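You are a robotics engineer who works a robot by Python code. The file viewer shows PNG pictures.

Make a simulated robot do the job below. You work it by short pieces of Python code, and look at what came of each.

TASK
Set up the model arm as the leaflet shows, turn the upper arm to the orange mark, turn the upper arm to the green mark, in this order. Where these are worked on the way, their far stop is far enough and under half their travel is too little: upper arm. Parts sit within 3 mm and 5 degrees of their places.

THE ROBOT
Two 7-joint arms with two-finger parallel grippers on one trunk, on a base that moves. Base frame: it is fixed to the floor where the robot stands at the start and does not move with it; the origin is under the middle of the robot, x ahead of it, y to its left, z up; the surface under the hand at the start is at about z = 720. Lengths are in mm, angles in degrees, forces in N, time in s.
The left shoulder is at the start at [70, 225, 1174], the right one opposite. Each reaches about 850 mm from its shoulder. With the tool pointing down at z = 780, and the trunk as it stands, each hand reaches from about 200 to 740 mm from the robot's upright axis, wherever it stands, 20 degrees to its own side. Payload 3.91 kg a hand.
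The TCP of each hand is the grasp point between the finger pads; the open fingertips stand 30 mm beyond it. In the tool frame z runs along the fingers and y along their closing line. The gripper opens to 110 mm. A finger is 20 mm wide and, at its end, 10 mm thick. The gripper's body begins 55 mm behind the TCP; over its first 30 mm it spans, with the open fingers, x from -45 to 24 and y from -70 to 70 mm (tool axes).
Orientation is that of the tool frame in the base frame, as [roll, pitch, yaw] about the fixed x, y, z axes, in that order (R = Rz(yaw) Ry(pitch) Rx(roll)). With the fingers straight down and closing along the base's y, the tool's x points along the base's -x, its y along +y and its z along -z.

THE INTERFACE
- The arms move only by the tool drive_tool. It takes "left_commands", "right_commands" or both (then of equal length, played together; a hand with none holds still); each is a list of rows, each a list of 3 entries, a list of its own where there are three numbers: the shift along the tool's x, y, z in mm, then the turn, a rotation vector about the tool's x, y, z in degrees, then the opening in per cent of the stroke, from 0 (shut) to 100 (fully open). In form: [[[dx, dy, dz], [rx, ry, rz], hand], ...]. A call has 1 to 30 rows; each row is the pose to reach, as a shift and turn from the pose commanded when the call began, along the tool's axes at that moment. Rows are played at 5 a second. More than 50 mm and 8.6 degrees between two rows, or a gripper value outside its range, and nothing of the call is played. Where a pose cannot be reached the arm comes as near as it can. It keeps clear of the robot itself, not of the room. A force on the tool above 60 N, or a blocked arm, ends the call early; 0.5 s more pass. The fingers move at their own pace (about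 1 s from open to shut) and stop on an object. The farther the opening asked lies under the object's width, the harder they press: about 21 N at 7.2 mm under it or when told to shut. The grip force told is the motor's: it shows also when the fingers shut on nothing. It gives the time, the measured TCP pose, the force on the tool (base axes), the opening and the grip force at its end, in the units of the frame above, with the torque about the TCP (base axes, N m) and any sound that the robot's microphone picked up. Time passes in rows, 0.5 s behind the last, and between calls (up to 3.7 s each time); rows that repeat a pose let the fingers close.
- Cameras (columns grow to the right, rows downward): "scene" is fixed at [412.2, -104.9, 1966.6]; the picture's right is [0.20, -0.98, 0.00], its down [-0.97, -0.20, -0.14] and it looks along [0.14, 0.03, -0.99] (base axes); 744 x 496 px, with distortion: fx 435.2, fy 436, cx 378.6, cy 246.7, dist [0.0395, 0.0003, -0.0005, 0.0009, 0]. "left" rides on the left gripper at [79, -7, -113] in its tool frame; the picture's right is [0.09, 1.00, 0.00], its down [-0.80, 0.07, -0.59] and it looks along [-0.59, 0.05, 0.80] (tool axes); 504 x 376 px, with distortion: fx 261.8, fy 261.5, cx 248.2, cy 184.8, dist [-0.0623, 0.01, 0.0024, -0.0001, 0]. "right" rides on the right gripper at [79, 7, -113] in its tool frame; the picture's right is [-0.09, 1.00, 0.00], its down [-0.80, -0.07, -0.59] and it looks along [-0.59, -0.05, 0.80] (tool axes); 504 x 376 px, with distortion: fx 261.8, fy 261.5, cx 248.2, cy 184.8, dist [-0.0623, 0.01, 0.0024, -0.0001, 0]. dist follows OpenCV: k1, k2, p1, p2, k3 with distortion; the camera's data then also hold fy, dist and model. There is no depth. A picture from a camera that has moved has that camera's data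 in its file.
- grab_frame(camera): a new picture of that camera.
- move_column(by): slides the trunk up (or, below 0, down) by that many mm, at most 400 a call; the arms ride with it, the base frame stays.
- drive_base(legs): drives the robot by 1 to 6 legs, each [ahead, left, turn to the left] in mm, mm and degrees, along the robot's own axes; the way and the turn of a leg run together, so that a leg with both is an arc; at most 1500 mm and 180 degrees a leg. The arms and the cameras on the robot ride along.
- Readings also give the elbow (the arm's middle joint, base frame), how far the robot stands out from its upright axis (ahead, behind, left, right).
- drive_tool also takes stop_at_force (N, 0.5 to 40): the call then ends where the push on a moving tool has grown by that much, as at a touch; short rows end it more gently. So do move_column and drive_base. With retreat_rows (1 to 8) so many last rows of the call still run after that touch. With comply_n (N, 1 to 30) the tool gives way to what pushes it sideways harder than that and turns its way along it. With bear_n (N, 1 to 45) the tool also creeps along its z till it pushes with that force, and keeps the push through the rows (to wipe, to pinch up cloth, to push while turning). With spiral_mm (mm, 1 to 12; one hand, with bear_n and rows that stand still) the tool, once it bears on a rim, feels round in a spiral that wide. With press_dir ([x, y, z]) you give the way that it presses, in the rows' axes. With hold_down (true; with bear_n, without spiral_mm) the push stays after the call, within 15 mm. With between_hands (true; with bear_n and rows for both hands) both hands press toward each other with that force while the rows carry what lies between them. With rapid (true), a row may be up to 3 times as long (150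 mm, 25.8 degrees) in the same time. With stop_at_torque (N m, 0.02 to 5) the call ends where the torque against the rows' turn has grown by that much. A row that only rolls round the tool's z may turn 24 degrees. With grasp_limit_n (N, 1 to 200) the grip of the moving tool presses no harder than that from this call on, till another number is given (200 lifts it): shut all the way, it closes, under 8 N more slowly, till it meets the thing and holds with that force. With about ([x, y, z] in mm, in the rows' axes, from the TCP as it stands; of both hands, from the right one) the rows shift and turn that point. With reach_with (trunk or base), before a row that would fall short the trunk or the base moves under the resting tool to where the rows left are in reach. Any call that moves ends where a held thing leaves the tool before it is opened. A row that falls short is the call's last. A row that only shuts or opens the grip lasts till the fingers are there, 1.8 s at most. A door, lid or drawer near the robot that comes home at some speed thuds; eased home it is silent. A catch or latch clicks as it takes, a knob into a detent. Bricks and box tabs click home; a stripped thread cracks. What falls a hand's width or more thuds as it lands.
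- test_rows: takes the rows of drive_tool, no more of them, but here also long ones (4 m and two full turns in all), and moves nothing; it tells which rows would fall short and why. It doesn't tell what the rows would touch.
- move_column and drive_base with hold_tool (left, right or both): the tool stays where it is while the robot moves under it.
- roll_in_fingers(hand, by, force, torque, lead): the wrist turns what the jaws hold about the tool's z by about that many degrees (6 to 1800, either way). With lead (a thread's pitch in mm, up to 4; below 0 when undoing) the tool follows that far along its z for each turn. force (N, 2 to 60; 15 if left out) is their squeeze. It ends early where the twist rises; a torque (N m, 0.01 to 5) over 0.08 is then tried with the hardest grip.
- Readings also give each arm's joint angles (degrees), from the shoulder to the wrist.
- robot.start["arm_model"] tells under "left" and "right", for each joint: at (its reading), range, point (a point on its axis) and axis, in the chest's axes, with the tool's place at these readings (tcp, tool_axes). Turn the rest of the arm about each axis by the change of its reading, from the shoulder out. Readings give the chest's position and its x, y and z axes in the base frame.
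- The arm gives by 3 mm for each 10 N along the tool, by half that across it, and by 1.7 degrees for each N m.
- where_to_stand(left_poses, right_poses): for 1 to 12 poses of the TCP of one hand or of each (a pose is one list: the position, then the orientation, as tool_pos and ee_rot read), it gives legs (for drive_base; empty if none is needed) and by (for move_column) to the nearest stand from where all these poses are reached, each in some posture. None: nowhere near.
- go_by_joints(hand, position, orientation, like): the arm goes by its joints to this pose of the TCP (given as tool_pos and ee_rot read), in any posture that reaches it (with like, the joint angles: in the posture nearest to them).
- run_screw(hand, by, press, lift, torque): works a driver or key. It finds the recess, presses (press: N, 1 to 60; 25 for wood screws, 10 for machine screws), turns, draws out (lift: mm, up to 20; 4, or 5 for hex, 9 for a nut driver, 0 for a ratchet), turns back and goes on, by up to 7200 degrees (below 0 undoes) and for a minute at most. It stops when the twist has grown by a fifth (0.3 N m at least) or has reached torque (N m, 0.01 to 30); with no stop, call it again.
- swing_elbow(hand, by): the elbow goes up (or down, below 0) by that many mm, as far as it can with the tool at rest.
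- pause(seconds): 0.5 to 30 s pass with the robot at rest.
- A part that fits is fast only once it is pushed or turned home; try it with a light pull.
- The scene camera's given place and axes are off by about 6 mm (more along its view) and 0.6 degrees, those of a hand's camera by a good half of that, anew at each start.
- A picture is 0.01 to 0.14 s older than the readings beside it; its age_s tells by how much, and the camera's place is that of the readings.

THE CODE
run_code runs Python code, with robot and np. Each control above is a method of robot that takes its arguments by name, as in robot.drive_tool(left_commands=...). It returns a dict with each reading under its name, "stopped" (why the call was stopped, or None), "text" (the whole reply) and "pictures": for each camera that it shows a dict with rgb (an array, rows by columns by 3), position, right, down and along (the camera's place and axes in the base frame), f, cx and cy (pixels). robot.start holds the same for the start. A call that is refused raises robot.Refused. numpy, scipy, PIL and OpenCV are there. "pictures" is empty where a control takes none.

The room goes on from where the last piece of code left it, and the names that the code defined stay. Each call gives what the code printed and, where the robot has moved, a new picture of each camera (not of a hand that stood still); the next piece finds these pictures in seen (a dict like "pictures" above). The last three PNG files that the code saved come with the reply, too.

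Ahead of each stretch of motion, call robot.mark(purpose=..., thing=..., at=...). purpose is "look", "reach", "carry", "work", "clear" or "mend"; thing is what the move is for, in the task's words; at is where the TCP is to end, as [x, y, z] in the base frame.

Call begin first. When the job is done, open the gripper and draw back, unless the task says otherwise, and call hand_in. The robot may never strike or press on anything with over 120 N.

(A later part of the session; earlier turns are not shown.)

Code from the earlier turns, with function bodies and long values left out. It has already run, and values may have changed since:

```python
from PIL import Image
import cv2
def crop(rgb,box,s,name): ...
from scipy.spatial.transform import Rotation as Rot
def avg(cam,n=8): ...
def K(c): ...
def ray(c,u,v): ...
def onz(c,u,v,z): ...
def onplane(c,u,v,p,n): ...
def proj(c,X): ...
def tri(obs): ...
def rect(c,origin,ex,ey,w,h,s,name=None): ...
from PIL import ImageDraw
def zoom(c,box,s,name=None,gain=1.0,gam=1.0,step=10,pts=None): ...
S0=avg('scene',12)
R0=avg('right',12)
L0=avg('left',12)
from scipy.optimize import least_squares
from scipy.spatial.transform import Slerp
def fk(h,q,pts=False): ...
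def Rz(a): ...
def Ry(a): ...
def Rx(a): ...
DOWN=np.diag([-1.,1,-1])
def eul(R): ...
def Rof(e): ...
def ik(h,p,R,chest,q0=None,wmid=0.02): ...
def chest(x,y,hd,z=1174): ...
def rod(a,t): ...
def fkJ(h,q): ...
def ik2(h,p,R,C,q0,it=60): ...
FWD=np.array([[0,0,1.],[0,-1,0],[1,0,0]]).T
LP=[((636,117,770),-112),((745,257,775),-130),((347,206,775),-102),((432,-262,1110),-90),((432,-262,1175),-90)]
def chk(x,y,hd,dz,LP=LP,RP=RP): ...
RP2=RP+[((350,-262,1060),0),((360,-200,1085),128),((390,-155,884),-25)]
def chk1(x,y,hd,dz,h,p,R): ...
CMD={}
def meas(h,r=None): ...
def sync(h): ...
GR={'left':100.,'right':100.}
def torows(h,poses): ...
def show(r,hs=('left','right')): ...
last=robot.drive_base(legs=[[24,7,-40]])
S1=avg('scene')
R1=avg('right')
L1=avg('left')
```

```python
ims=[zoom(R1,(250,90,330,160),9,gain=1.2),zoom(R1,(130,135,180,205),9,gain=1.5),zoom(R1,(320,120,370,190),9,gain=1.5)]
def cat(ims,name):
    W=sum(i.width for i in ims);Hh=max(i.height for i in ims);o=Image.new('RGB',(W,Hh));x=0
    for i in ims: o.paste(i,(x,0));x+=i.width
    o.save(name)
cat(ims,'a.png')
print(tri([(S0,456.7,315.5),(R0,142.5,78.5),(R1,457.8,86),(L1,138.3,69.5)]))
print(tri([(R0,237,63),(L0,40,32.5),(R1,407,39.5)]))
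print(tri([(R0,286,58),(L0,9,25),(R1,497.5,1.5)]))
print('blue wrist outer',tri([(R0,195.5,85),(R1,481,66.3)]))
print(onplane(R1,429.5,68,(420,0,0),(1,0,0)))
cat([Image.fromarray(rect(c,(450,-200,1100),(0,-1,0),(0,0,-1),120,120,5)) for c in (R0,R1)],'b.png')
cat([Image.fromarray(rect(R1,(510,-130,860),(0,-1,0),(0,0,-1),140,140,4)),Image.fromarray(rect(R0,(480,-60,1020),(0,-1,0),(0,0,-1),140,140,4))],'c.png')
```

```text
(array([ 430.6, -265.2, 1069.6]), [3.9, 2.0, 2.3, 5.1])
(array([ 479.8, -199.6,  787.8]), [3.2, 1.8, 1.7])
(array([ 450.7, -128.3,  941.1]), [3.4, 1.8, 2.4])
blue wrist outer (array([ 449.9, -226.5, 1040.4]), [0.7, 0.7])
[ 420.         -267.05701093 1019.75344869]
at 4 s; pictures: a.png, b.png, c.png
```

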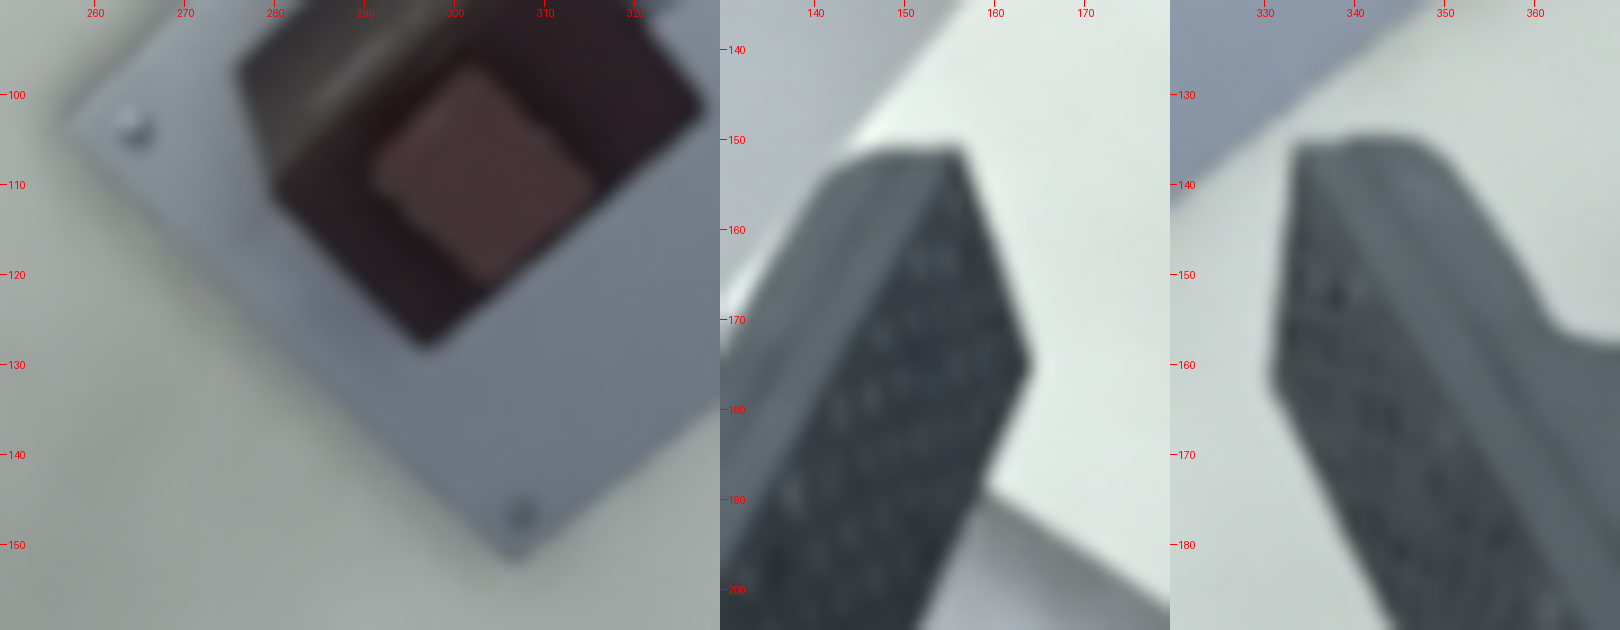

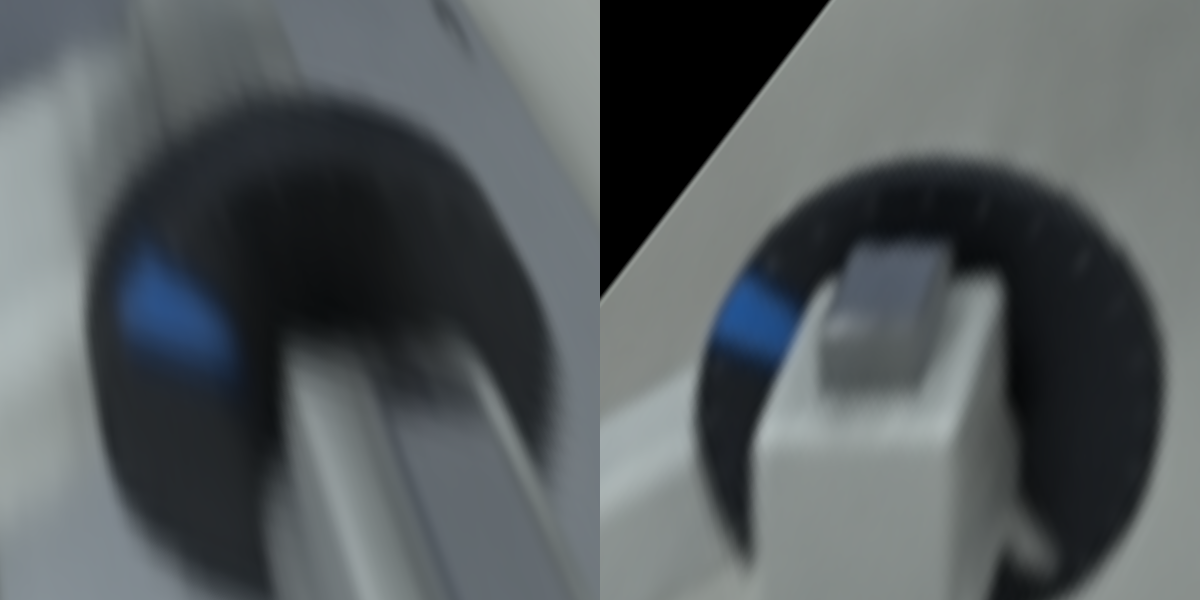

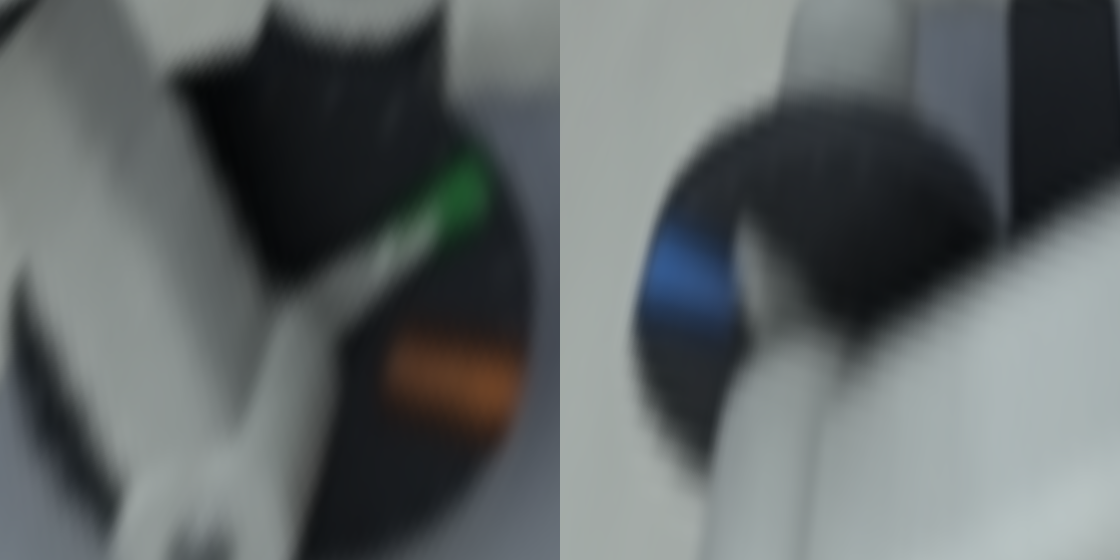

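```python
for c,n in ((S0,'scene'),(S1,'scene'),(R0,'right'),(R1,'right'),(L0,'left'),(L1,'left')): c['cam']=n
_avg=avg
def avg(cam,n=8):
    c=_avg(cam,n);c['cam']=cam
    if cam!='scene': c['tool']=meas(cam)
    return c
R0['tool']=meas('right',robot.start);L0['tool']=meas('left',robot.start);R1['tool']=meas('right');L1['tool']=meas('left')
CAL={k:np.zeros(6) for k in('scene','left','right')}
def cal(c,CC=None):
    d=(CC or CAL)[c['cam']];R=np.array([c['right'],c['down'],c['along']]).T
    R2=R@cv2.Rodrigues(np.radians(d[3:]))[0];o=dict(c)
    o.update(position=np.array(c['position'])+R@d[:3],right=R2[:,0],down=R2[:,1],along=R2[:,2]);return o
OBS={'scr1':[(S0,394.5,257.5),(L0,106.5,74),(L1,281.2,46.3)],
'scr2':[(S0,526.5,283.3),(R0,112,111.3),(L1,160,136.2),(R1,307.3,146.3)],
'scr3':[(S0,518,343.7),(R0,80.4,30),(R1,264.3,103.7)],
'peg':[(S0,456.7,315.3),(R0,142.5,78.5),(R1,458,86),(L1,138.5,69.7)],
'sh':[(R0,237,63),(L0,40,32.5),(R1,407,39.5)],
'el':[(R0,286,58),(L0,9,25),(R1,497.5,1.5)],
'gp_near':[(S0,313,218.5),(R0,391,116),(L0,219,114)],
'gp_far':[(S0,320.7,206.5),(R0,381.5,131),(L0,212,129),(L1,406.3,21.5)],
'f1pad':[(S0,279.9,170),(R0,427.7,156.3),(L0,268.5,162.5),(L1,479.5,19.3)],
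'f1top':[(S0,277.3,167),(R0,431.5,159.5),(L0,271.5,165.5),(L1,486,20)]}
KN=[] # (camera,u,v,point in the tool frame)
def ba(verbose=True):
    names=list(OBS);x0=np.r_[CAL['scene'],CAL['left'],CAL['right'],np.concatenate([tri(OBS[n])[0] for n in names])]
    sig=np.r_[5,5,9,.5,.5,.5,[3,3,3,.3,.3,.3]*2]
    def f(x):
        CC=dict(scene=x[:6],left=x[6:12],right=x[12:18]);r=[x[:18]/sig]
        for i,n in enumerate(names):
            for c,u,v in OBS[n]: r.append((proj(cal(c,CC),x[18+3*i:21+3*i])[0]-[u,v])/.5)
        for c,u,v,p in KN: r.append((proj(cal(c,CC),c['tool'][0]+c['tool'][1]@np.array(p))[0]-[u,v])/1.0)
        return np.concatenate(r)
    s=least_squares(f,x0,loss='soft_l1',f_scale=2);x=s.x
    CAL.update(scene=x[:6],left=x[6:12],right=x[12:18])
    PT={n:x[18+3*i:21+3*i] for i,n in enumerate(names)}
    if verbose:
        print({k:v.round(2) for k,v in CAL.items()})
        for n in names: print(n,PT[n].round(1),[round(float(np.linalg.norm(proj(cal(c),PT[n])[0]-[u,v])),1) for c,u,v in OBS[n]])
    return PT
PT=ba()
for c in (R1,L1):
    for y in (-55,55):
        print(c['cam'],y,proj(cal(c),[c['tool'][0]+c['tool'][1]@np.array([x,y,30]) for x in (10,-10)]).round(1).tolist())
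cat([zoom(L1,(125,115,175,185),9,gain=1.5),zoom(L1,(315,130,365,200),9,gain=1.5)],'a.png')
```

```text
{'scene': array([ 3.13,  2.78, -3.46, -0.1 , -0.25, -0.09]), 'left': array([ 0.77,  1.29, -0.73,  0.02,  0.61,  0.17]), 'right': array([-0.34, -3.58, -0.24,  0.06,  0.2 ,  0.19])}
scr1 [ 563.5 -119.2  718.1] [0.3, 0.5, 0.3]
scr2 [ 565.7 -501.8  717.9] [0.1, 0.6, 0.5, 0.2]
scr3 [ 395.  -504.4  715. ] [0.2, 0.2, 0.3]
peg [ 429.1 -264.1 1068.3] [0.3, 0.4, 0.5, 0.9]
sh [ 479.7 -195.4  783.2] [0.1, 0.2, 0.1]
el [ 450.2 -125.3  938.1] [1.7, 0.6, 0.6]
gp_near [620.3 130.3 760.1] [0.3, 0.1, 0.2]
gp_far [657.  116.2 759.9] [0.4, 0.5, 0.2, 0.1]
f1pad [742.4 257.6 747.2] [0.1, 0.1, 0.2, 0.2]
f1top [747.9 265.3 753.7] [0.0, 0.2, 0.6, 0.4]
right -55 [[157.6, 148.0], [166.4, 175.0]]
right 55 [[340.8, 132.9], [337.2, 161.7]]
left -55 [[151.7, 125.9], [155.4, 155.0]]
left 55 [[333.0, 140.4], [324.6, 167.5]]
at 4 s; pictures: a.png
```

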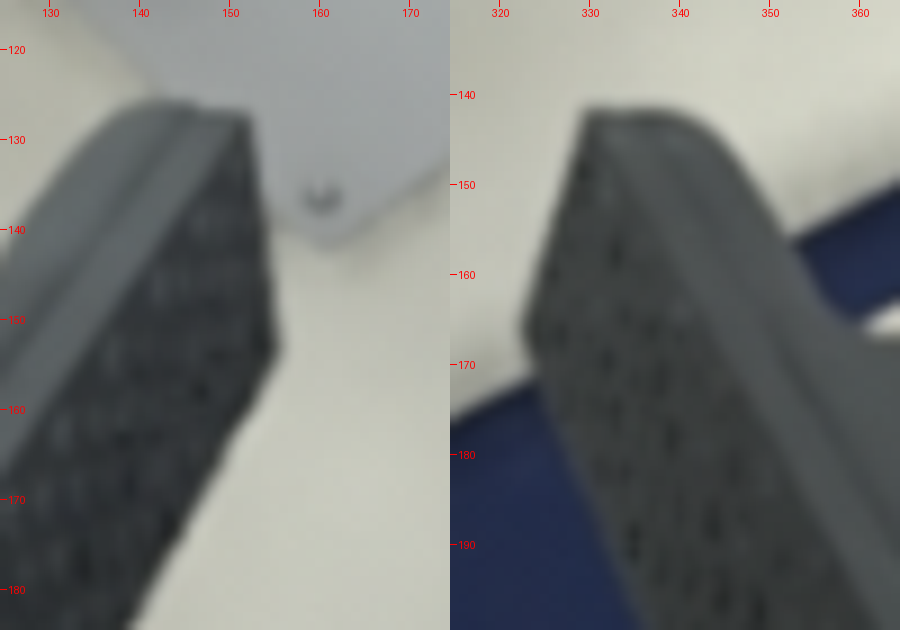

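```python
KN+= [(L1,152.2,127,(9,-54.7,30)),(L1,155.8,153.3,(-9,-54.7,30)),(L1,329.3,141.3,(9,54.7,30)),(L1,322.3,166.5,(-9,54.7,30)),
      (R1,156.3,150.5,(9,-54.7,30)),(R1,164.2,175.3,(-9,-54.7,30)),(R1,333,135.3,(9,54.7,30)),(R1,330.2,161.7,(-9,54.7,30))]
PT=ba()
from scipy.interpolate import PchipInterpolator
from scipy.spatial.transform import RotationSpline
def path(h,wps,v=40,w=7.5,n=None,start=None,ein=.2,eout=.25):
    "wps: (pos,R,grip); a smooth path from the commanded pose, as a list of poses"
    W=[start or (CMD[h][0],CMD[h][1],GR[h])]+[(np.array(p,float),R,g) for p,R,g in wps]
    d=[max(np.linalg.norm(b[0]-a[0])/v,np.degrees(Rot.from_matrix(a[1].T@b[1]).magnitude())/w,.3) for a,b in zip(W,W[1:])]
    s=np.r_[0,np.cumsum(d)];Pp=PchipInterpolator(s,[x[0] for x in W]);Rr=Slerp(s,Rot.from_matrix([x[1] for x in W]))
    ss=np.linspace(0,s[-1],400);pp=Pp(ss);rr=Rr(ss)
    dd=np.maximum(np.maximum(np.linalg.norm(np.diff(pp,axis=0),axis=1)/v,np.degrees((rr[:-1].inv()*rr[1:]).magnitude())/w),1e-6);L=np.r_[0,np.cumsum(dd)]
    u=np.linspace(0,1,400);vel=np.minimum(1,np.minimum(.25+.75*u/max(ein,1e-6),.2+.8*(1-u)/max(eout,1e-6)));cum=np.r_[0,np.cumsum((vel[1:]+vel[:-1])/2)]
    n=n or max(2,int(np.ceil(L[-1]/vel.mean())))
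    t=np.clip(np.interp(np.interp(np.arange(1,n+1)/n,u,cum/cum[-1])*L[-1],L,ss),0,s[-1])
    return [(Pp(a),Rr(a).as_matrix(),float(np.interp(a,s,[x[2] for x in W]))) for a in t]
def test(**kw): return robot.test_rows(**{h+'_commands':torows(h,p) for h,p in kw.items()})['text']
def go(left=None,right=None,quiet=False,**kw):
    global last
    d={h:p for h,p in(('left',left),('right',right)) if p}
    n=max(len(p) for p in d.values());d={h:p+[p[-1]]*(n-len(p)) for h,p in d.items()}
    last=robot.drive_tool(**{h+'_commands':torows(h,p) for h,p in d.items()},**kw)
    for h,p in d.items():
        GR[h]=p[-1][2]
        if last['stopped'] or 'bear_n' in kw or 'comply_n' in kw: sync(h)
        else: CMD[h]=(np.array(p[-1][0],float),p[-1][1])
    if not quiet: show(last)
    return last
def Cnow(): return np.array(last['chest position']),np.array(last['chest axes']).T
gb=(PT['gp_near']+PT['gp_far'])/2;d=PT['gp_far']-PT['gp_near'];ga=np.degrees(np.arctan2(d[1],d[0]));print(gb,ga)
pl=path('left',[((590,20,1130),Rz(-30)@DOWN,80),((gb[0],gb[1],850),Rz(ga)@DOWN,55)])
print(len(pl),test(left=pl))
for pitch in (0,15,25):
    print(ik2('right',(350,-264,1050),Ry(pitch)@FWD,Cnow(),[50,40,-100,110,40,0,-130]))
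```

```text
{'scene': array([ 1.24,  2.42, -2.05, -0.22, -0.25, -0.16]), 'left': array([ 1.97,  2.2 , -3.12,  0.22,  0.53,  0.07]), 'right': array([ 2.66, -3.7 , -3.59,  0.06,  0.12,  0.04])}
scr1 [ 560.1 -117.7  724.3] [0.3, 0.4, 0.3]
scr2 [ 562.9 -498.1  724.4] [0.1, 0.8, 0.7, 0.2]
scr3 [ 393.4 -501.   721.8] [0.2, 0.2, 0.3]
peg [ 427.6 -261.6 1071.9] [0.2, 0.6, 0.6, 0.4]
sh [ 477.1 -193.7  789. ] [0.1, 0.1, 0.1]
el [ 448.  -123.9  942.5] [2.2, 0.8, 0.6]
gp_near [616.5 130.4 765.1] [0.3, 0.1, 0.2]
gp_far [653.1 116.5 764.9] [0.4, 0.5, 0.2, 0.1]
f1pad [737.8 257.1 751.9] [0.1, 0.2, 0.3, 0.3]
f1top [743.3 264.7 758.4] [0.1, 0.2, 0.7, 0.5]
[634.78923574 123.4259805  765.00594457] -20.871168498858765
17 left hand would fall short: row 6, 7, 8, 9, 10, 11, 12, 13, 14, 15 (row 6: joint 3, 5 at its end (1 is at the shoulder); short by 25.0 mm and 1.0 degrees; another posture of the arm reaches the last pose; with reach_with the robot looks for a place from which the rows are in reach)
(array([  51.,   52., -103.,  134.,   47.,  -24., -144.]), np.float64(10.0), array([ -93., -487., 1098.]))
(array([  65.,   55., -103.,  139.,   24.,  -43., -124.]), np.float64(4.6), array([ -89., -506., 1146.]))
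(array([ 61.,  54., -81., 140., -16., -49., -96.]), np.float64(3.8), array([ -88., -504., 1138.]))
at 4 s; pictures: scene
```

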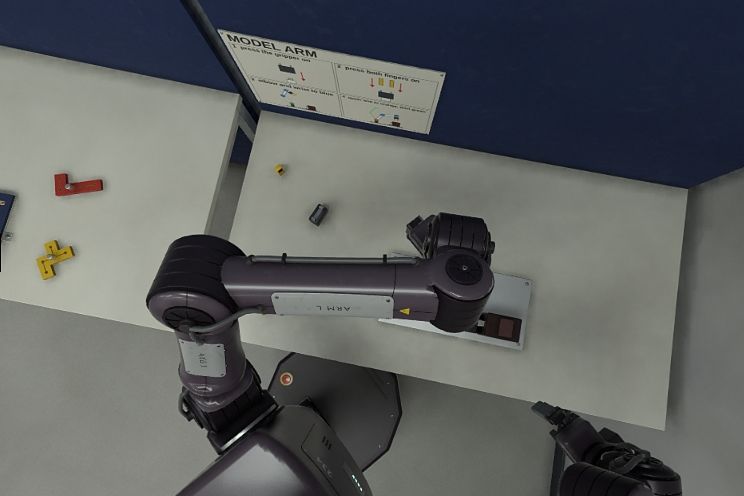

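```python
for wp in [(590,-90,1080),(600,-60,1050),(590,-100,1040)]:
    pl=path('left',[(wp,Rz(-33)@DOWN,80),((gb[0],gb[1],850),Rz(ga)@DOWN,55)],n=22)
    print(wp,len(pl),test(left=pl))
def rpath(n=30,pe=(355,-262,1045),pw=1.0,qw=1.0):
    p0,Ra=CMD['right'];w0=p0-190*Ra[:,2];w1=np.array(pe)-190*FWD[:,2];W=[]
    for t in np.linspace(0,1,13)[1:]:
        R=Ry(-90*t**pw)@Rz(-40.2+220.2*t)@DOWN;W.append((w0+(w1-w0)*t**qw+190*R[:,2],R,100-45*t))
    return path('right',W,v=45,w=8.4)
for pw,qw in((1,1),(1.5,1),(0.8,1)):
    pr=rpath(pw=pw,qw=qw);print(pw,qw,len(pr),test(right=pr[::-2][::-1]))
    print(np.array([p[0] for p in pr[::-4][::-1]]).round().tolist())
```

```text
(590, -90, 1080) 22 every row is in reach
(600, -60, 1050) 22 every row is in reach
(590, -100, 1040) 22 every row is in reach
1 1 35 right hand would fall short: row 14, 15, 16, 17, 18 (row 14: joint 5, 7 at its end (1 is at the shoulder); short by 8.0 mm and 166.0 degrees; another posture of the arm reaches the last pose; with reach_with the robot looks for a place from which the rows are in reach)
[[274.0, -426.0, 1231.0], [296.0, -408.0, 1194.0], [320.0, -384.0, 1153.0], [341.0, -360.0, 1121.0], [357.0, -336.0, 1096.0], [365.0, -313.0, 1076.0], [365.0, -289.0, 1060.0], [360.0, -271.0, 1050.0], [355.0, -262.0, 1045.0]]
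1.5 1 35 right hand would fall short: row 14, 15, 16, 17, 18 (row 14: joint 5, 7 at its end (1 is at the shoulder); short by 8.0 mm and 163.0 degrees; another posture of the arm reaches the last pose; with reach_with the robot looks for a place from which the rows are in reach)
[[265.0, -426.0, 1230.0], [269.0, -406.0, 1185.0], [285.0, -381.0, 1134.0], [307.0, -357.0, 1092.0], [330.0, -333.0, 1063.0], [349.0, -310.0, 1046.0], [359.0, -287.0, 1041.0], [359.0, -270.0, 1042.0], [355.0, -262.0, 1045.0]]
0.8 1 35 right hand would fall short: row 14, 15, 16, 17, 18 (row 14: joint 5, 7 at its end (1 is at the shoulder); short by 9.0 mm and 167.0 degrees; another posture of the arm reaches the last pose; with reach_with the robot looks for a place from which the rows are in reach)
[[282.0, -427.0, 1234.0], [313.0, -410.0, 1203.0], [339.0, -386.0, 1168.0], [358.0, -362.0, 1139.0], [368.0, -338.0, 1114.0], [371.0, -314.0, 1091.0], [367.0, -290.0, 1069.0], [360.0, -271.0, 1053.0], [355.0, -262.0, 1045.0]]
at 4 s; pictures: scene
```

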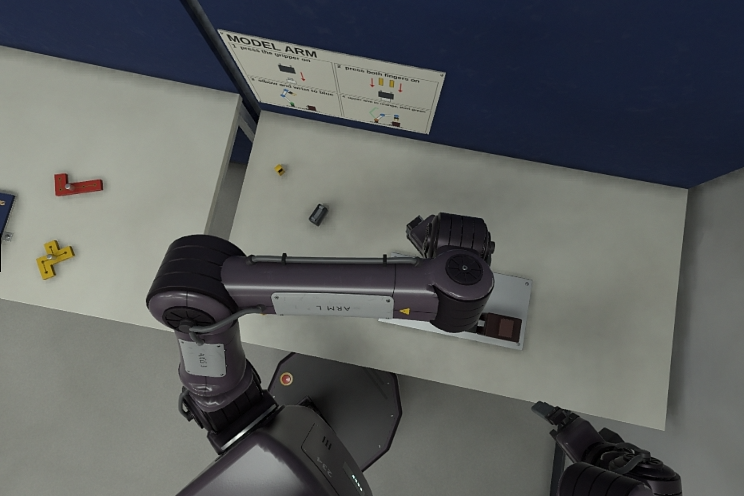

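```python
def torows(h,poses):
    p0,Ra=CMD[h];rows=[];prev=np.zeros(3)
    for p,R,g in poses:
        r=Rot.from_matrix(Ra.T@R).as_rotvec(degrees=True);a=np.linalg.norm(r)
        if a>1e-6:
            r2=r*(a-360)/a
            if np.linalg.norm(r2-prev)<np.linalg.norm(r-prev): r=r2
        prev=r;rows.append([(Ra.T@(np.array(p)-p0)).round(3).tolist(),r.round(3).tolist(),float(np.clip(g,0,100))])
    return rows
for pw,qw in((1,1),(1.5,1),(0.8,1)):
    pr=rpath(pw=pw,qw=qw);print(pw,qw,len(pr),test(right=pr[::-2][::-1]))
q=np.array(last['right_joint angles'])
for p in rpath()[::-3][::-1]:
    q,m,e=ik2('right',p[0],p[1],Cnow(),q,8);print(p[0].round(),q,m,e)
```

```text
1 1 35 every row is in reach
1.5 1 35 every row is in reach
0.8 1 35 every row is in reach
[ 271. -429. 1238.] [ 158.   23. -136.   96.  -74.   57.  142.] 10.3 [ -41. -374. 1485.]
[ 284. -418. 1214.] [ 154.   30. -130.  103.  -69.   48.  137.] 15.4 [ -57. -404. 1465.]
[ 302. -402. 1183.] [ 150.   37. -125.  112.  -61.   35.  125.] 20.0 [ -71. -432. 1440.]
[ 320. -384. 1153.] [ 146.   42. -124.  120.  -53.   22.  108.] 23.1 [ -79. -452. 1418.]
[ 336. -366. 1128.] [ 141.   44. -124.  126.  -45.    8.   88.] 18.2 [ -80. -466. 1398.]
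[ 350. -348. 1107.] [ 136.   46. -125.  131.  -37.   -7.   64.] 13.2 [ -77. -479. 1379.]
[ 359. -330. 1090.] [ 129.   48. -127.  134.  -27.  -22.   36.] 9.5 [ -70. -491. 1356.]
[ 365. -313. 1076.] [ 121.   48. -130.  137.  -10.  -35.   -1.] 7.3 [ -61. -503. 1326.]
[ 366. -295. 1064.] [ 109.   47. -136.  137.   21.  -42.  -50.] 7.1 [ -44. -512. 1286.]
[ 363. -279. 1054.] [  94.   44. -137.  135.   48.  -40.  -97.] 9.2 [ -21. -515. 1229.]
[ 358. -268. 1048.] [  81.   42. -133.  133.   60.  -34. -125.] 11.3 [ -17. -510. 1180.]
[ 355. -262. 1045.] [  74.   43. -129.  131.   63.  -29. -138.] 12.5 [ -23. -506. 1153.]
at 4 s; pictures: scene
```

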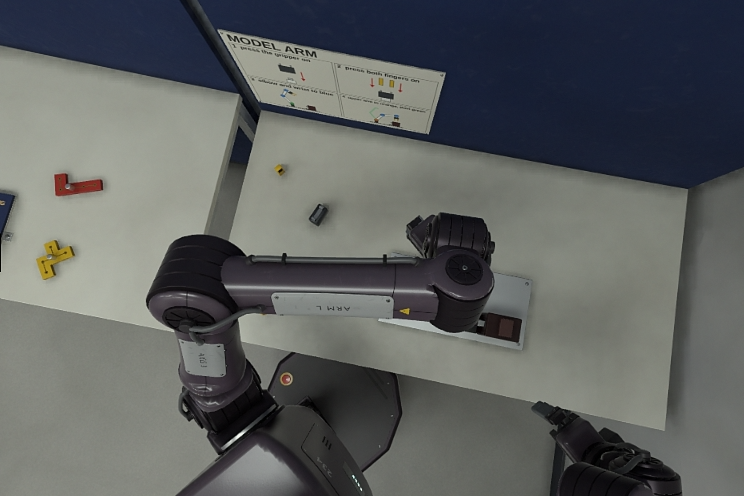

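```python
def handpts(p,R,g):
    o=g*.55;L=[(x,s*(o+t),z) for x in(-10,10) for s in(-1,1) for t,z in((0,30),(10,30),(15,0),(20,-50))]
    L+=[(x,y,z) for x in(-45,24) for y in(-70,0,70) for z in(-55,-85)]+[(x,y,z) for x in(60,105) for y in(-35,35) for z in(-90,-135)]
    return p+np.array(L)@R.T
def boxd(X,lo,hi): return np.linalg.norm(np.maximum(0,np.maximum(np.array(lo)-X,X-np.array(hi))),axis=1).min()
p0,Ra=CMD['right'];w0=p0-190*Ra[:,2];w1=np.array((352,-262,1040))-190*FWD[:,2];W=[]
for t in np.linspace(0,1,13)[1:]:
    R=Ry(-90*t**1.25)@Rz(-40.2+220.2*t)@DOWN;W.append((w0+(w1-w0)*t+190*R[:,2],R,max(55,100-90*t)))
pr=path('right',W,v=45,w=8.5,n=30,ein=.06,eout=.1)
print(max(np.degrees(Rot.from_matrix(a[1].T@b[1]).magnitude()) for a,b in zip(pr,pr[1:])))
cl=min(boxd(handpts(*p),(415,-312,900),(480,-100,1075)) for p in pr);print('clear',cl)
pl=path('left',[((595,-70,1075),Rz(-33)@DOWN,80),((gb[0],gb[1],845),Rz(ga)@DOWN,55)],n=24)
cl2=min(boxd(handpts(*p),(415,-312,900),(490,-100,1075)) for p in pl);print('clear',cl2)
tx=test(left=pl+[pl[-1]]*6,right=pr);print(tx)
if cl>20 and cl2>20 and tx.startswith('every'):
    robot.mark(purpose='reach',thing='gripper of the model arm',at=pl[-1][0].round().tolist())
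    go(left=pl,right=pr)
    S2=avg('scene');R2=avg('right');L2=avg('left')
```

```text
8.475333985263072
clear 13.412777536245414
clear 50.42407920897856
every row is in reach
at 4 s; pictures: scene
```

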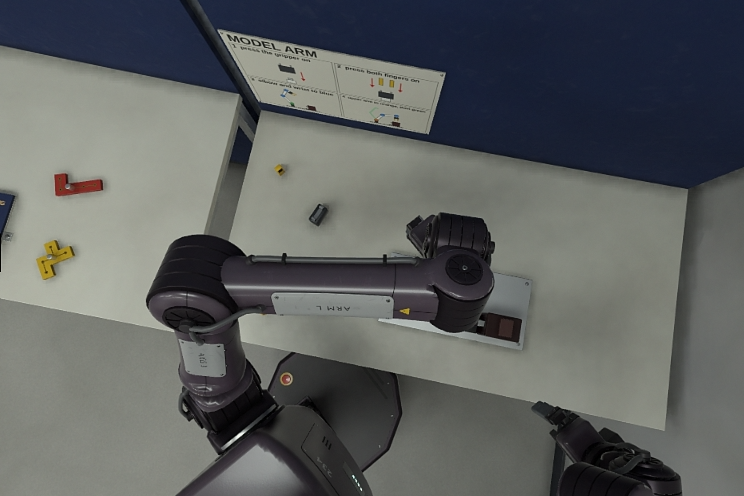

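```python
for pw in (1.6,1.8,2.0):
    W=[];w1=np.array((350,-262,1040))-190*FWD[:,2]
    for t in np.linspace(0,1,13)[1:]:
        R=Ry(-90*t**pw)@Rz(-40.2+220.2*t)@DOWN;W.append((w0+(w1-w0)*t+190*R[:,2],R,max(55,100-90*t)))
    pr=path('right',W,v=45,w=8.5,n=30,ein=.04,eout=.1)
    mx=max(np.degrees(Rot.from_matrix(a[1].T@b[1]).magnitude()) for a,b in zip(pr,pr[1:]))
    cl=min(boxd(handpts(*p),(415,-312,900),(480,-100,1075)) for p in pr)
    tx=test(left=pl+[pl[-1]]*6,right=pr);print(pw,mx,cl,tx)
    if cl>25 and tx.startswith('every') and mx<8.6:
        robot.mark(purpose='reach',thing='gripper of the model arm',at=pl[-1][0].round().tolist())
        go(left=pl,right=pr)
        S2=avg('scene');R2=avg('right');L2=avg('left')
        break
```

```text
1.6 8.470653718321024 21.46212087778929 every row is in reach
1.8 8.511589659805834 24.59316500494839 every row is in reach
2.0 8.553771771712594 26.195113531880395 every row is in reach
t 10.8 stopped: None
left [634.5, 123.8, 845.4] [180.0, 0.0, 159.3] F [0.3, 0.0, 0.2] T [0.0, -0.02, 0.01] w 59.8 0.0 q [100.0, 83.5, -123.4, 95.2, -66.4, -1.1, 120.7] el [456.6, 317.6, 1228.2]
right [348.3, -261.9, 1039.5] [89.6, -89.9, 90.5] F [0.0, -0.5, -0.1] T [0.01, -0.01, -0.02] w 59.9 0.1 q [70.0, 44.9, -126.8, 132.5, 62.0, -26.7, -140.8] el [-39.5, -504.3, 1141.6]
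{"left joints allow a turn about the tool's z of": [290.0, -50.0], "right joints allow a turn about the tool's z of": [320.0, -30.0]} [28.2, -2.0, 1227.7] [25.5, -3.1, -40.5]
at 11 s; pictures: scene, right, left
```

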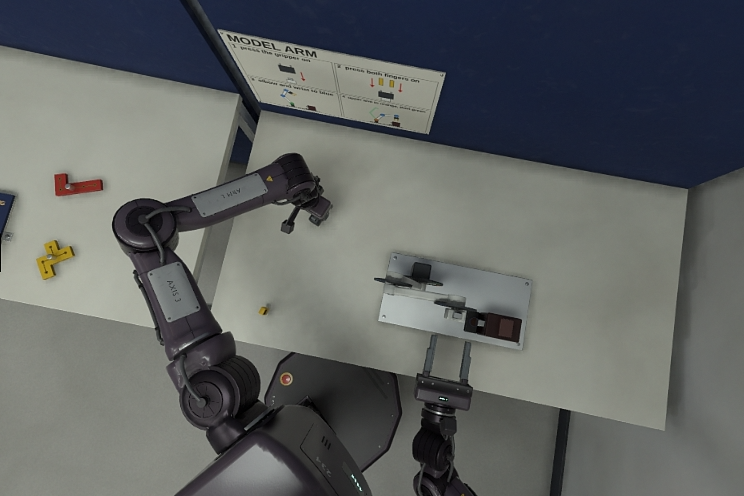

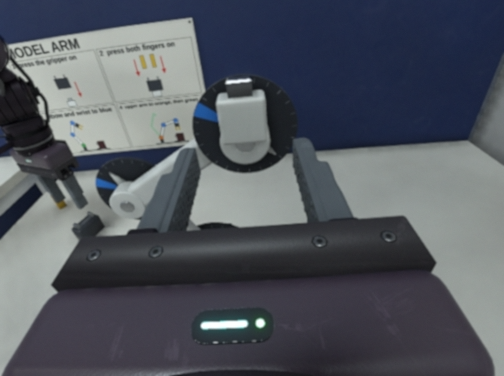

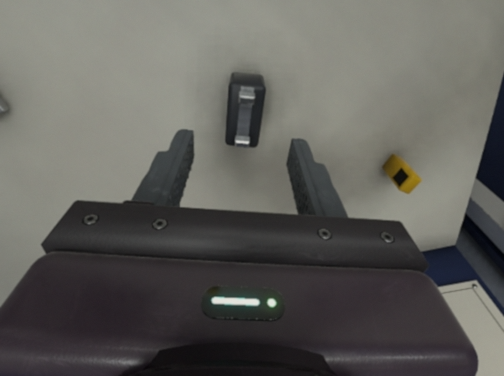

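```python
cat([zoom(R2,(185,65,305,180),9,gain=1.2,gam=.85),zoom(R2,(88,145,158,225),9,gain=1.2,gam=.85)],'a.png')
cat([zoom(L2,(215,62,280,157),11,gain=1.6,gam=.8),zoom(L2,(372,143,432,203),11,gain=1.4)],'b.png')
zoom(S2,(368,245,488,335),12,'c.png',gain=1.3,gam=.9)
```

```text
at 11 s; pictures: a.png, b.png, c.png
```

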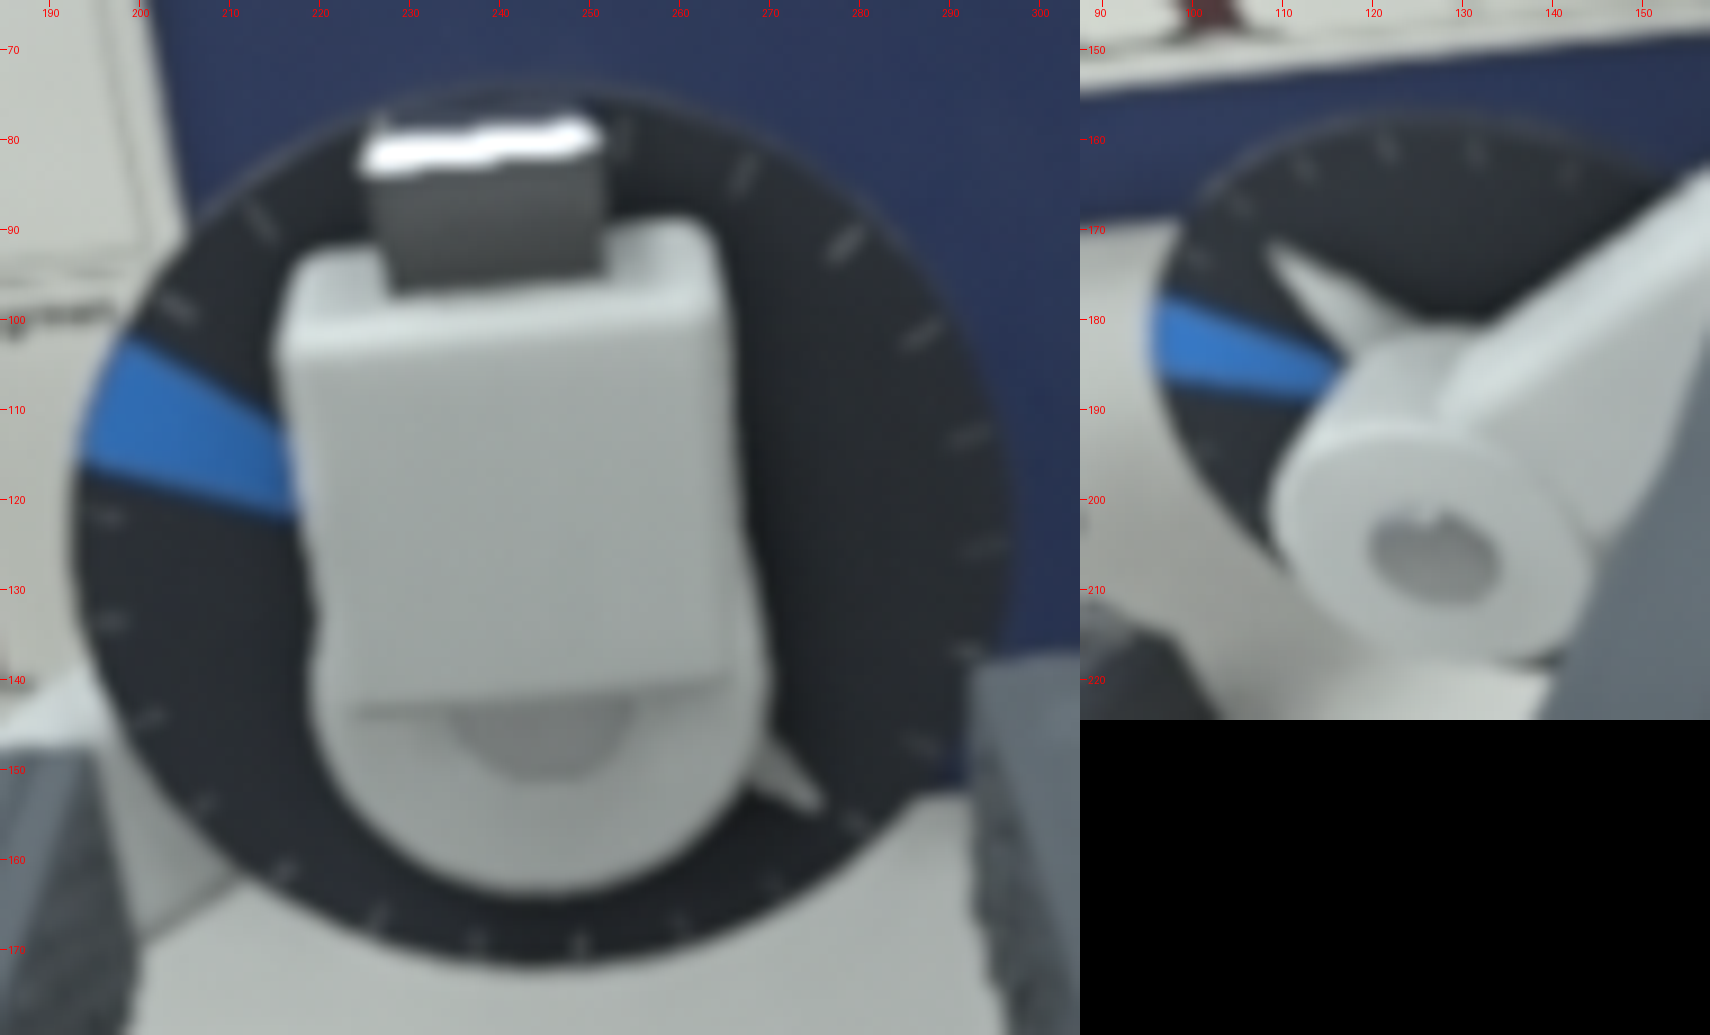

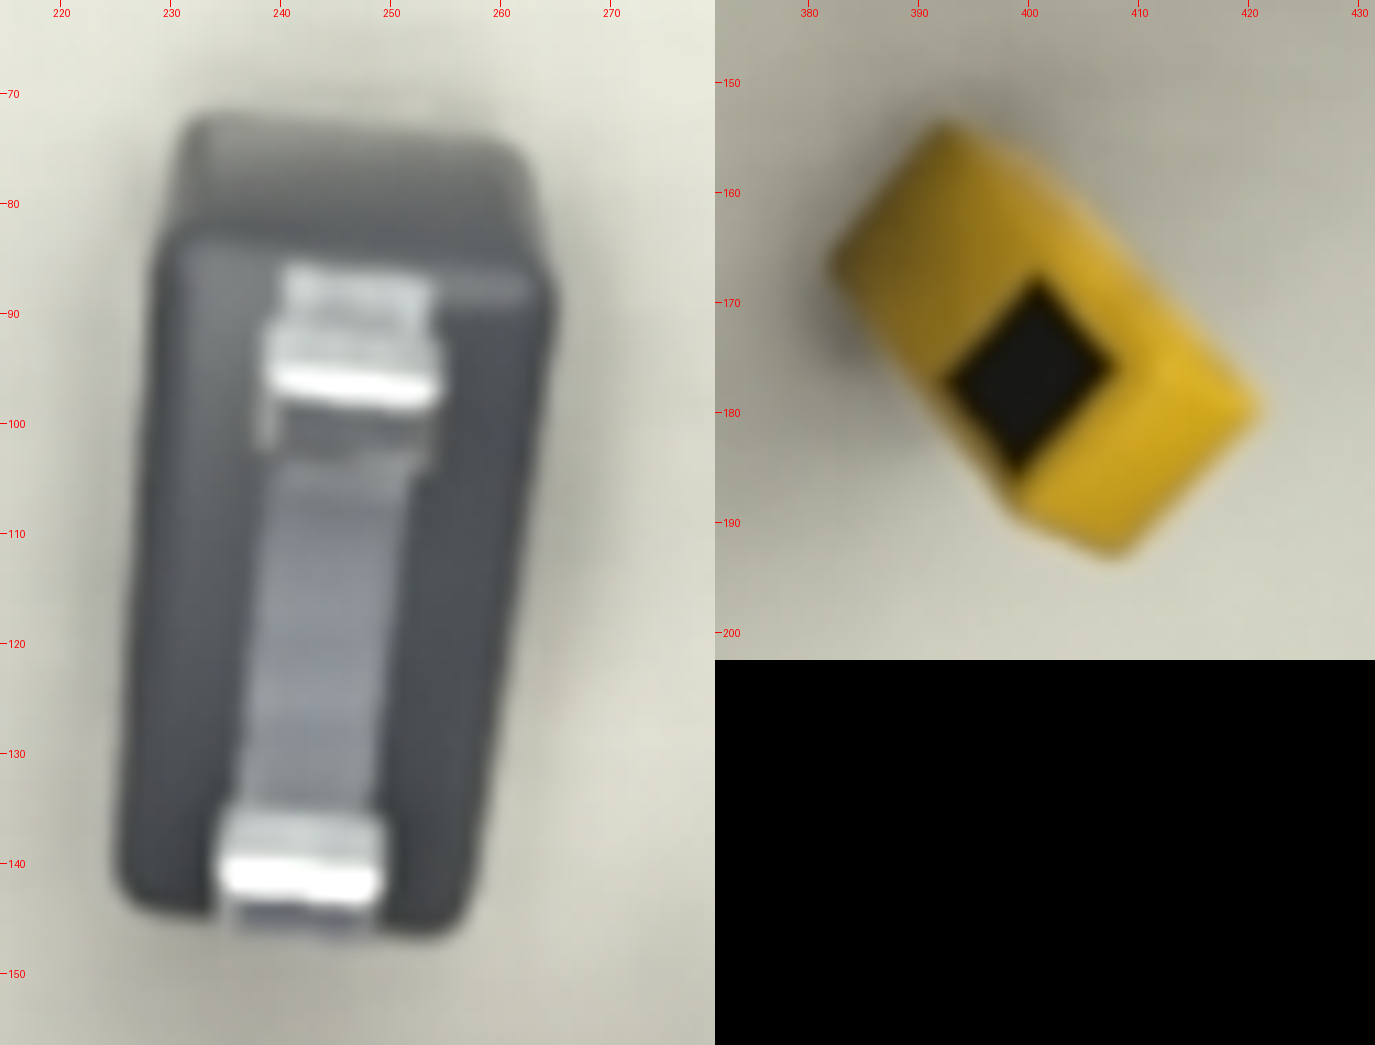

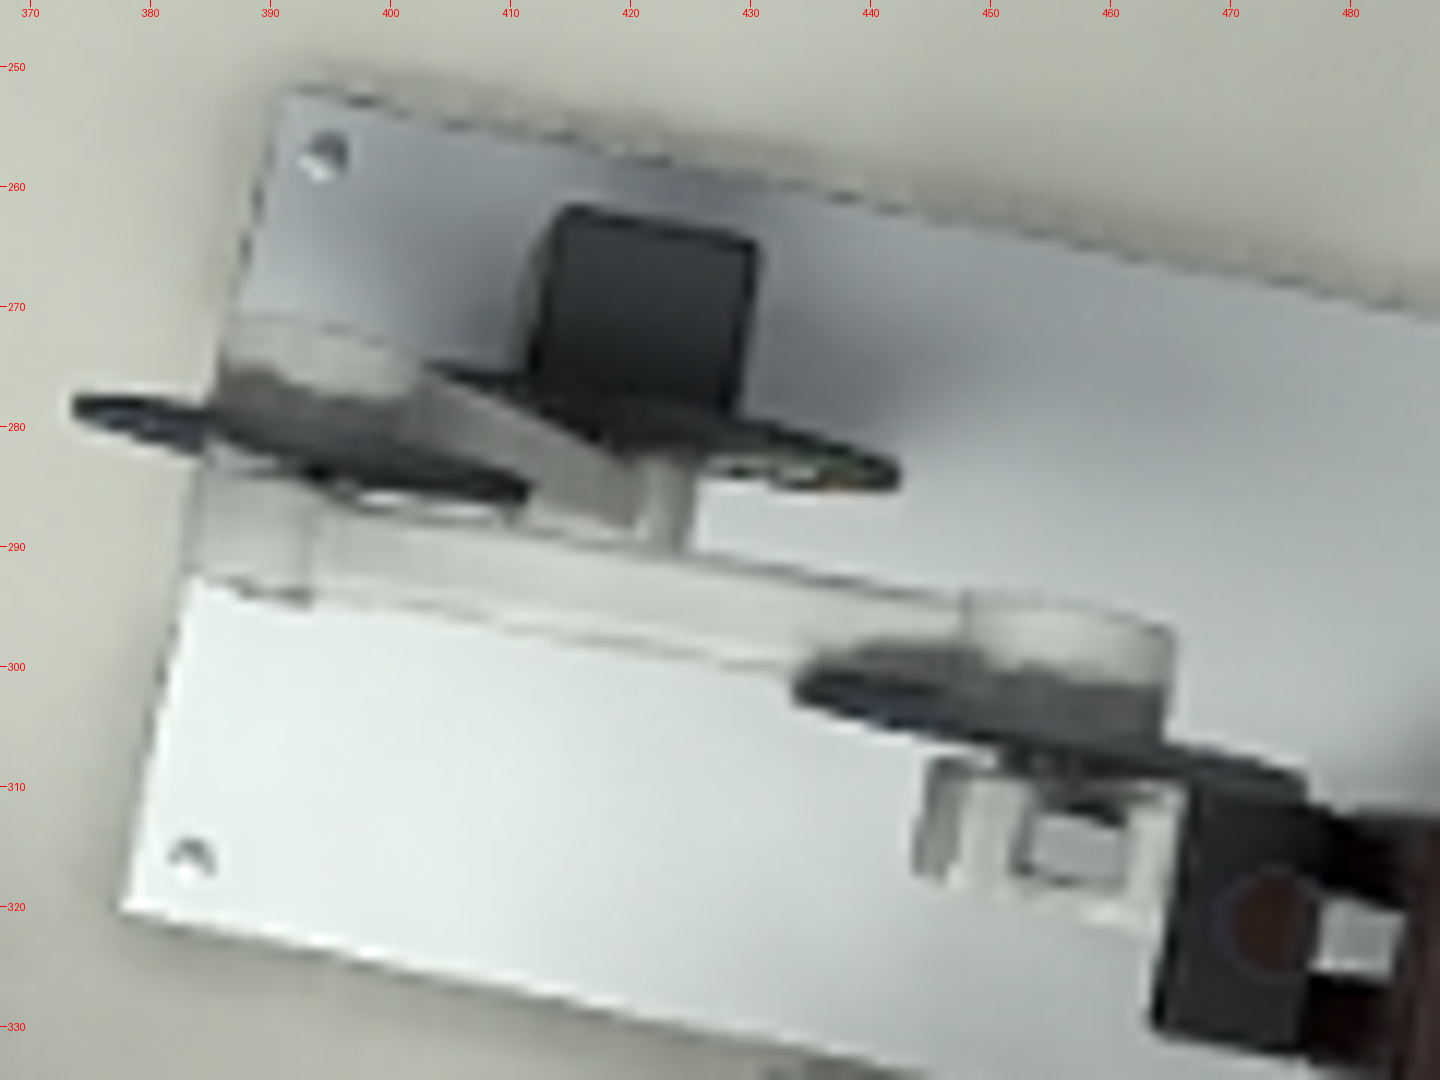

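```python
OBS['el']=[(R0,286,58),(L0,9,25),(R1,497.5,1.5),(R2,127,206.5)]
OBS['peg'].append((R2,238,77.8))
OBS['wptr']=[(R2,275.7,154.3),(R1,409,90.7)]
OBS['eptr']=[(R2,108,171.5),(R0,305,83)]
OBS['wcL']=[(R2,216,102),(R1,461.5,64.5),(R0,163,62),(L1,146,50.5)]
OBS['wcR']=[(R2,263.5,98),(R1,434.5,86),(R0,126.5,66),(L1,125.3,69)]
OBS['scr4']=[(S2,383.4,316),(R0,272.3,4)]
OBS['gp_near'].append((L2,246.5,99.5));OBS['gp_far'].append((L2,241.5,144))
OBS['f1pad'].append((L2,400,176.8));OBS['f1top'].append((L2,410.5,184.5))
PT=ba()
def grid(c,origin,ex,ey,w,h,s,gain=1.3,gam=.85,step=5,lab=None):
    a=rect(cal(c),origin,ex,ey,w,h,s).astype(float);im=Image.fromarray(np.clip(255*(a*gain/255)**gam,0,255).astype(np.uint8));d=ImageDraw.Draw(im)
    o1,s1,o2,s2=lab or (np.dot(origin,np.abs(ex)),np.sum(ex),np.dot(origin,np.abs(ey)),np.sum(ey))
    for u in np.arange(0,w,step):
        d.text((u*s-8,7),'%g'%(o1+s1*u),fill=(255,0,0))
        for v in np.arange(0,h,step): d.ellipse([u*s-1,v*s-1,u*s+1,v*s+1],fill=(255,0,0))
    for v in np.arange(0,h,step): d.text((6,v*s-5),'%g'%(o2+s2*v),fill=(255,0,0))
    return im
cat([grid(R2,(415,-230,1085),(0,-1,0),(0,0,-1),65,90,10),grid(R2,(446,-210,1075),(0,-1,0),(0,0,-1),105,105,9)],'a.png')
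ex=Rz(ga)@[0,1,0];ey=Rz(ga)@[1,0,0]
cat([grid(L2,np.r_[634.8,123.4,z]-25*ex-40*ey,ex,ey,50,80,11,gain=1.6,lab=(-25,1,-40,1)) for z in (720,755,765)],'b.png')
cat([grid(R2,(473,-70,1000),(0,-1,0),(0,0,-1),105,105,8),grid(L1,(470,-225,1072),(0,-1,0),(-1,0,0),70,70,10)],'c.png')
```

```text
{'scene': array([ 0.81,  4.07, -3.53, -0.11, -0.21, -0.1 ]), 'left': array([ 2.22,  1.55, -7.42, -0.13,  0.5 ,  0.02]), 'right': array([ 2.05, -2.08, -6.69, -0.01,  0.23,  0.08])}
scr1 [ 560.7 -118.2  727.7] [0.4, 0.5, 0.4]
scr2 [ 563.  -497.2  729.6] [0.1, 0.6, 0.5, 0.2]
scr3 [ 393.9 -500.4  725. ] [0.3, 0.2, 0.1]
peg [ 426.9 -261.  1077.2] [0.3, 0.4, 1.0, 1.1, 0.5]
sh [ 477.2 -193.3  793.5] [0.2, 0.1, 0.1]
el [ 447.2 -122.9  947.5] [1.3, 0.7, 1.8, 1.1]
gp_near [617.4 129.4 772.6] [0.7, 0.9, 0.9, 0.7]
gp_far [652.8 115.2 771.8] [0.4, 1.0, 0.5, 0.5, 0.3]
f1pad [738.  255.9 755.9] [0.2, 1.0, 0.3, 0.1, 0.5]
f1top [742.7 262.4 764.6] [0.2, 1.0, 0.9, 0.2, 0.5]
wptr [ 441.2 -287.6 1002.8] [0.1, 0.2]
eptr [ 471.2 -102.2  980.4] [0.1, 0.1]
wcL [ 417.3 -244.  1064. ] [0.5, 1.2, 0.4, 0.3]
wcR [ 417.2 -277.7 1064.1] [0.9, 0.2, 0.5, 0.7]
scr4 [ 390.5 -119.3  731.5] [0.3, 0.2]
at 11 s; pictures: a.png, b.png, c.png
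```

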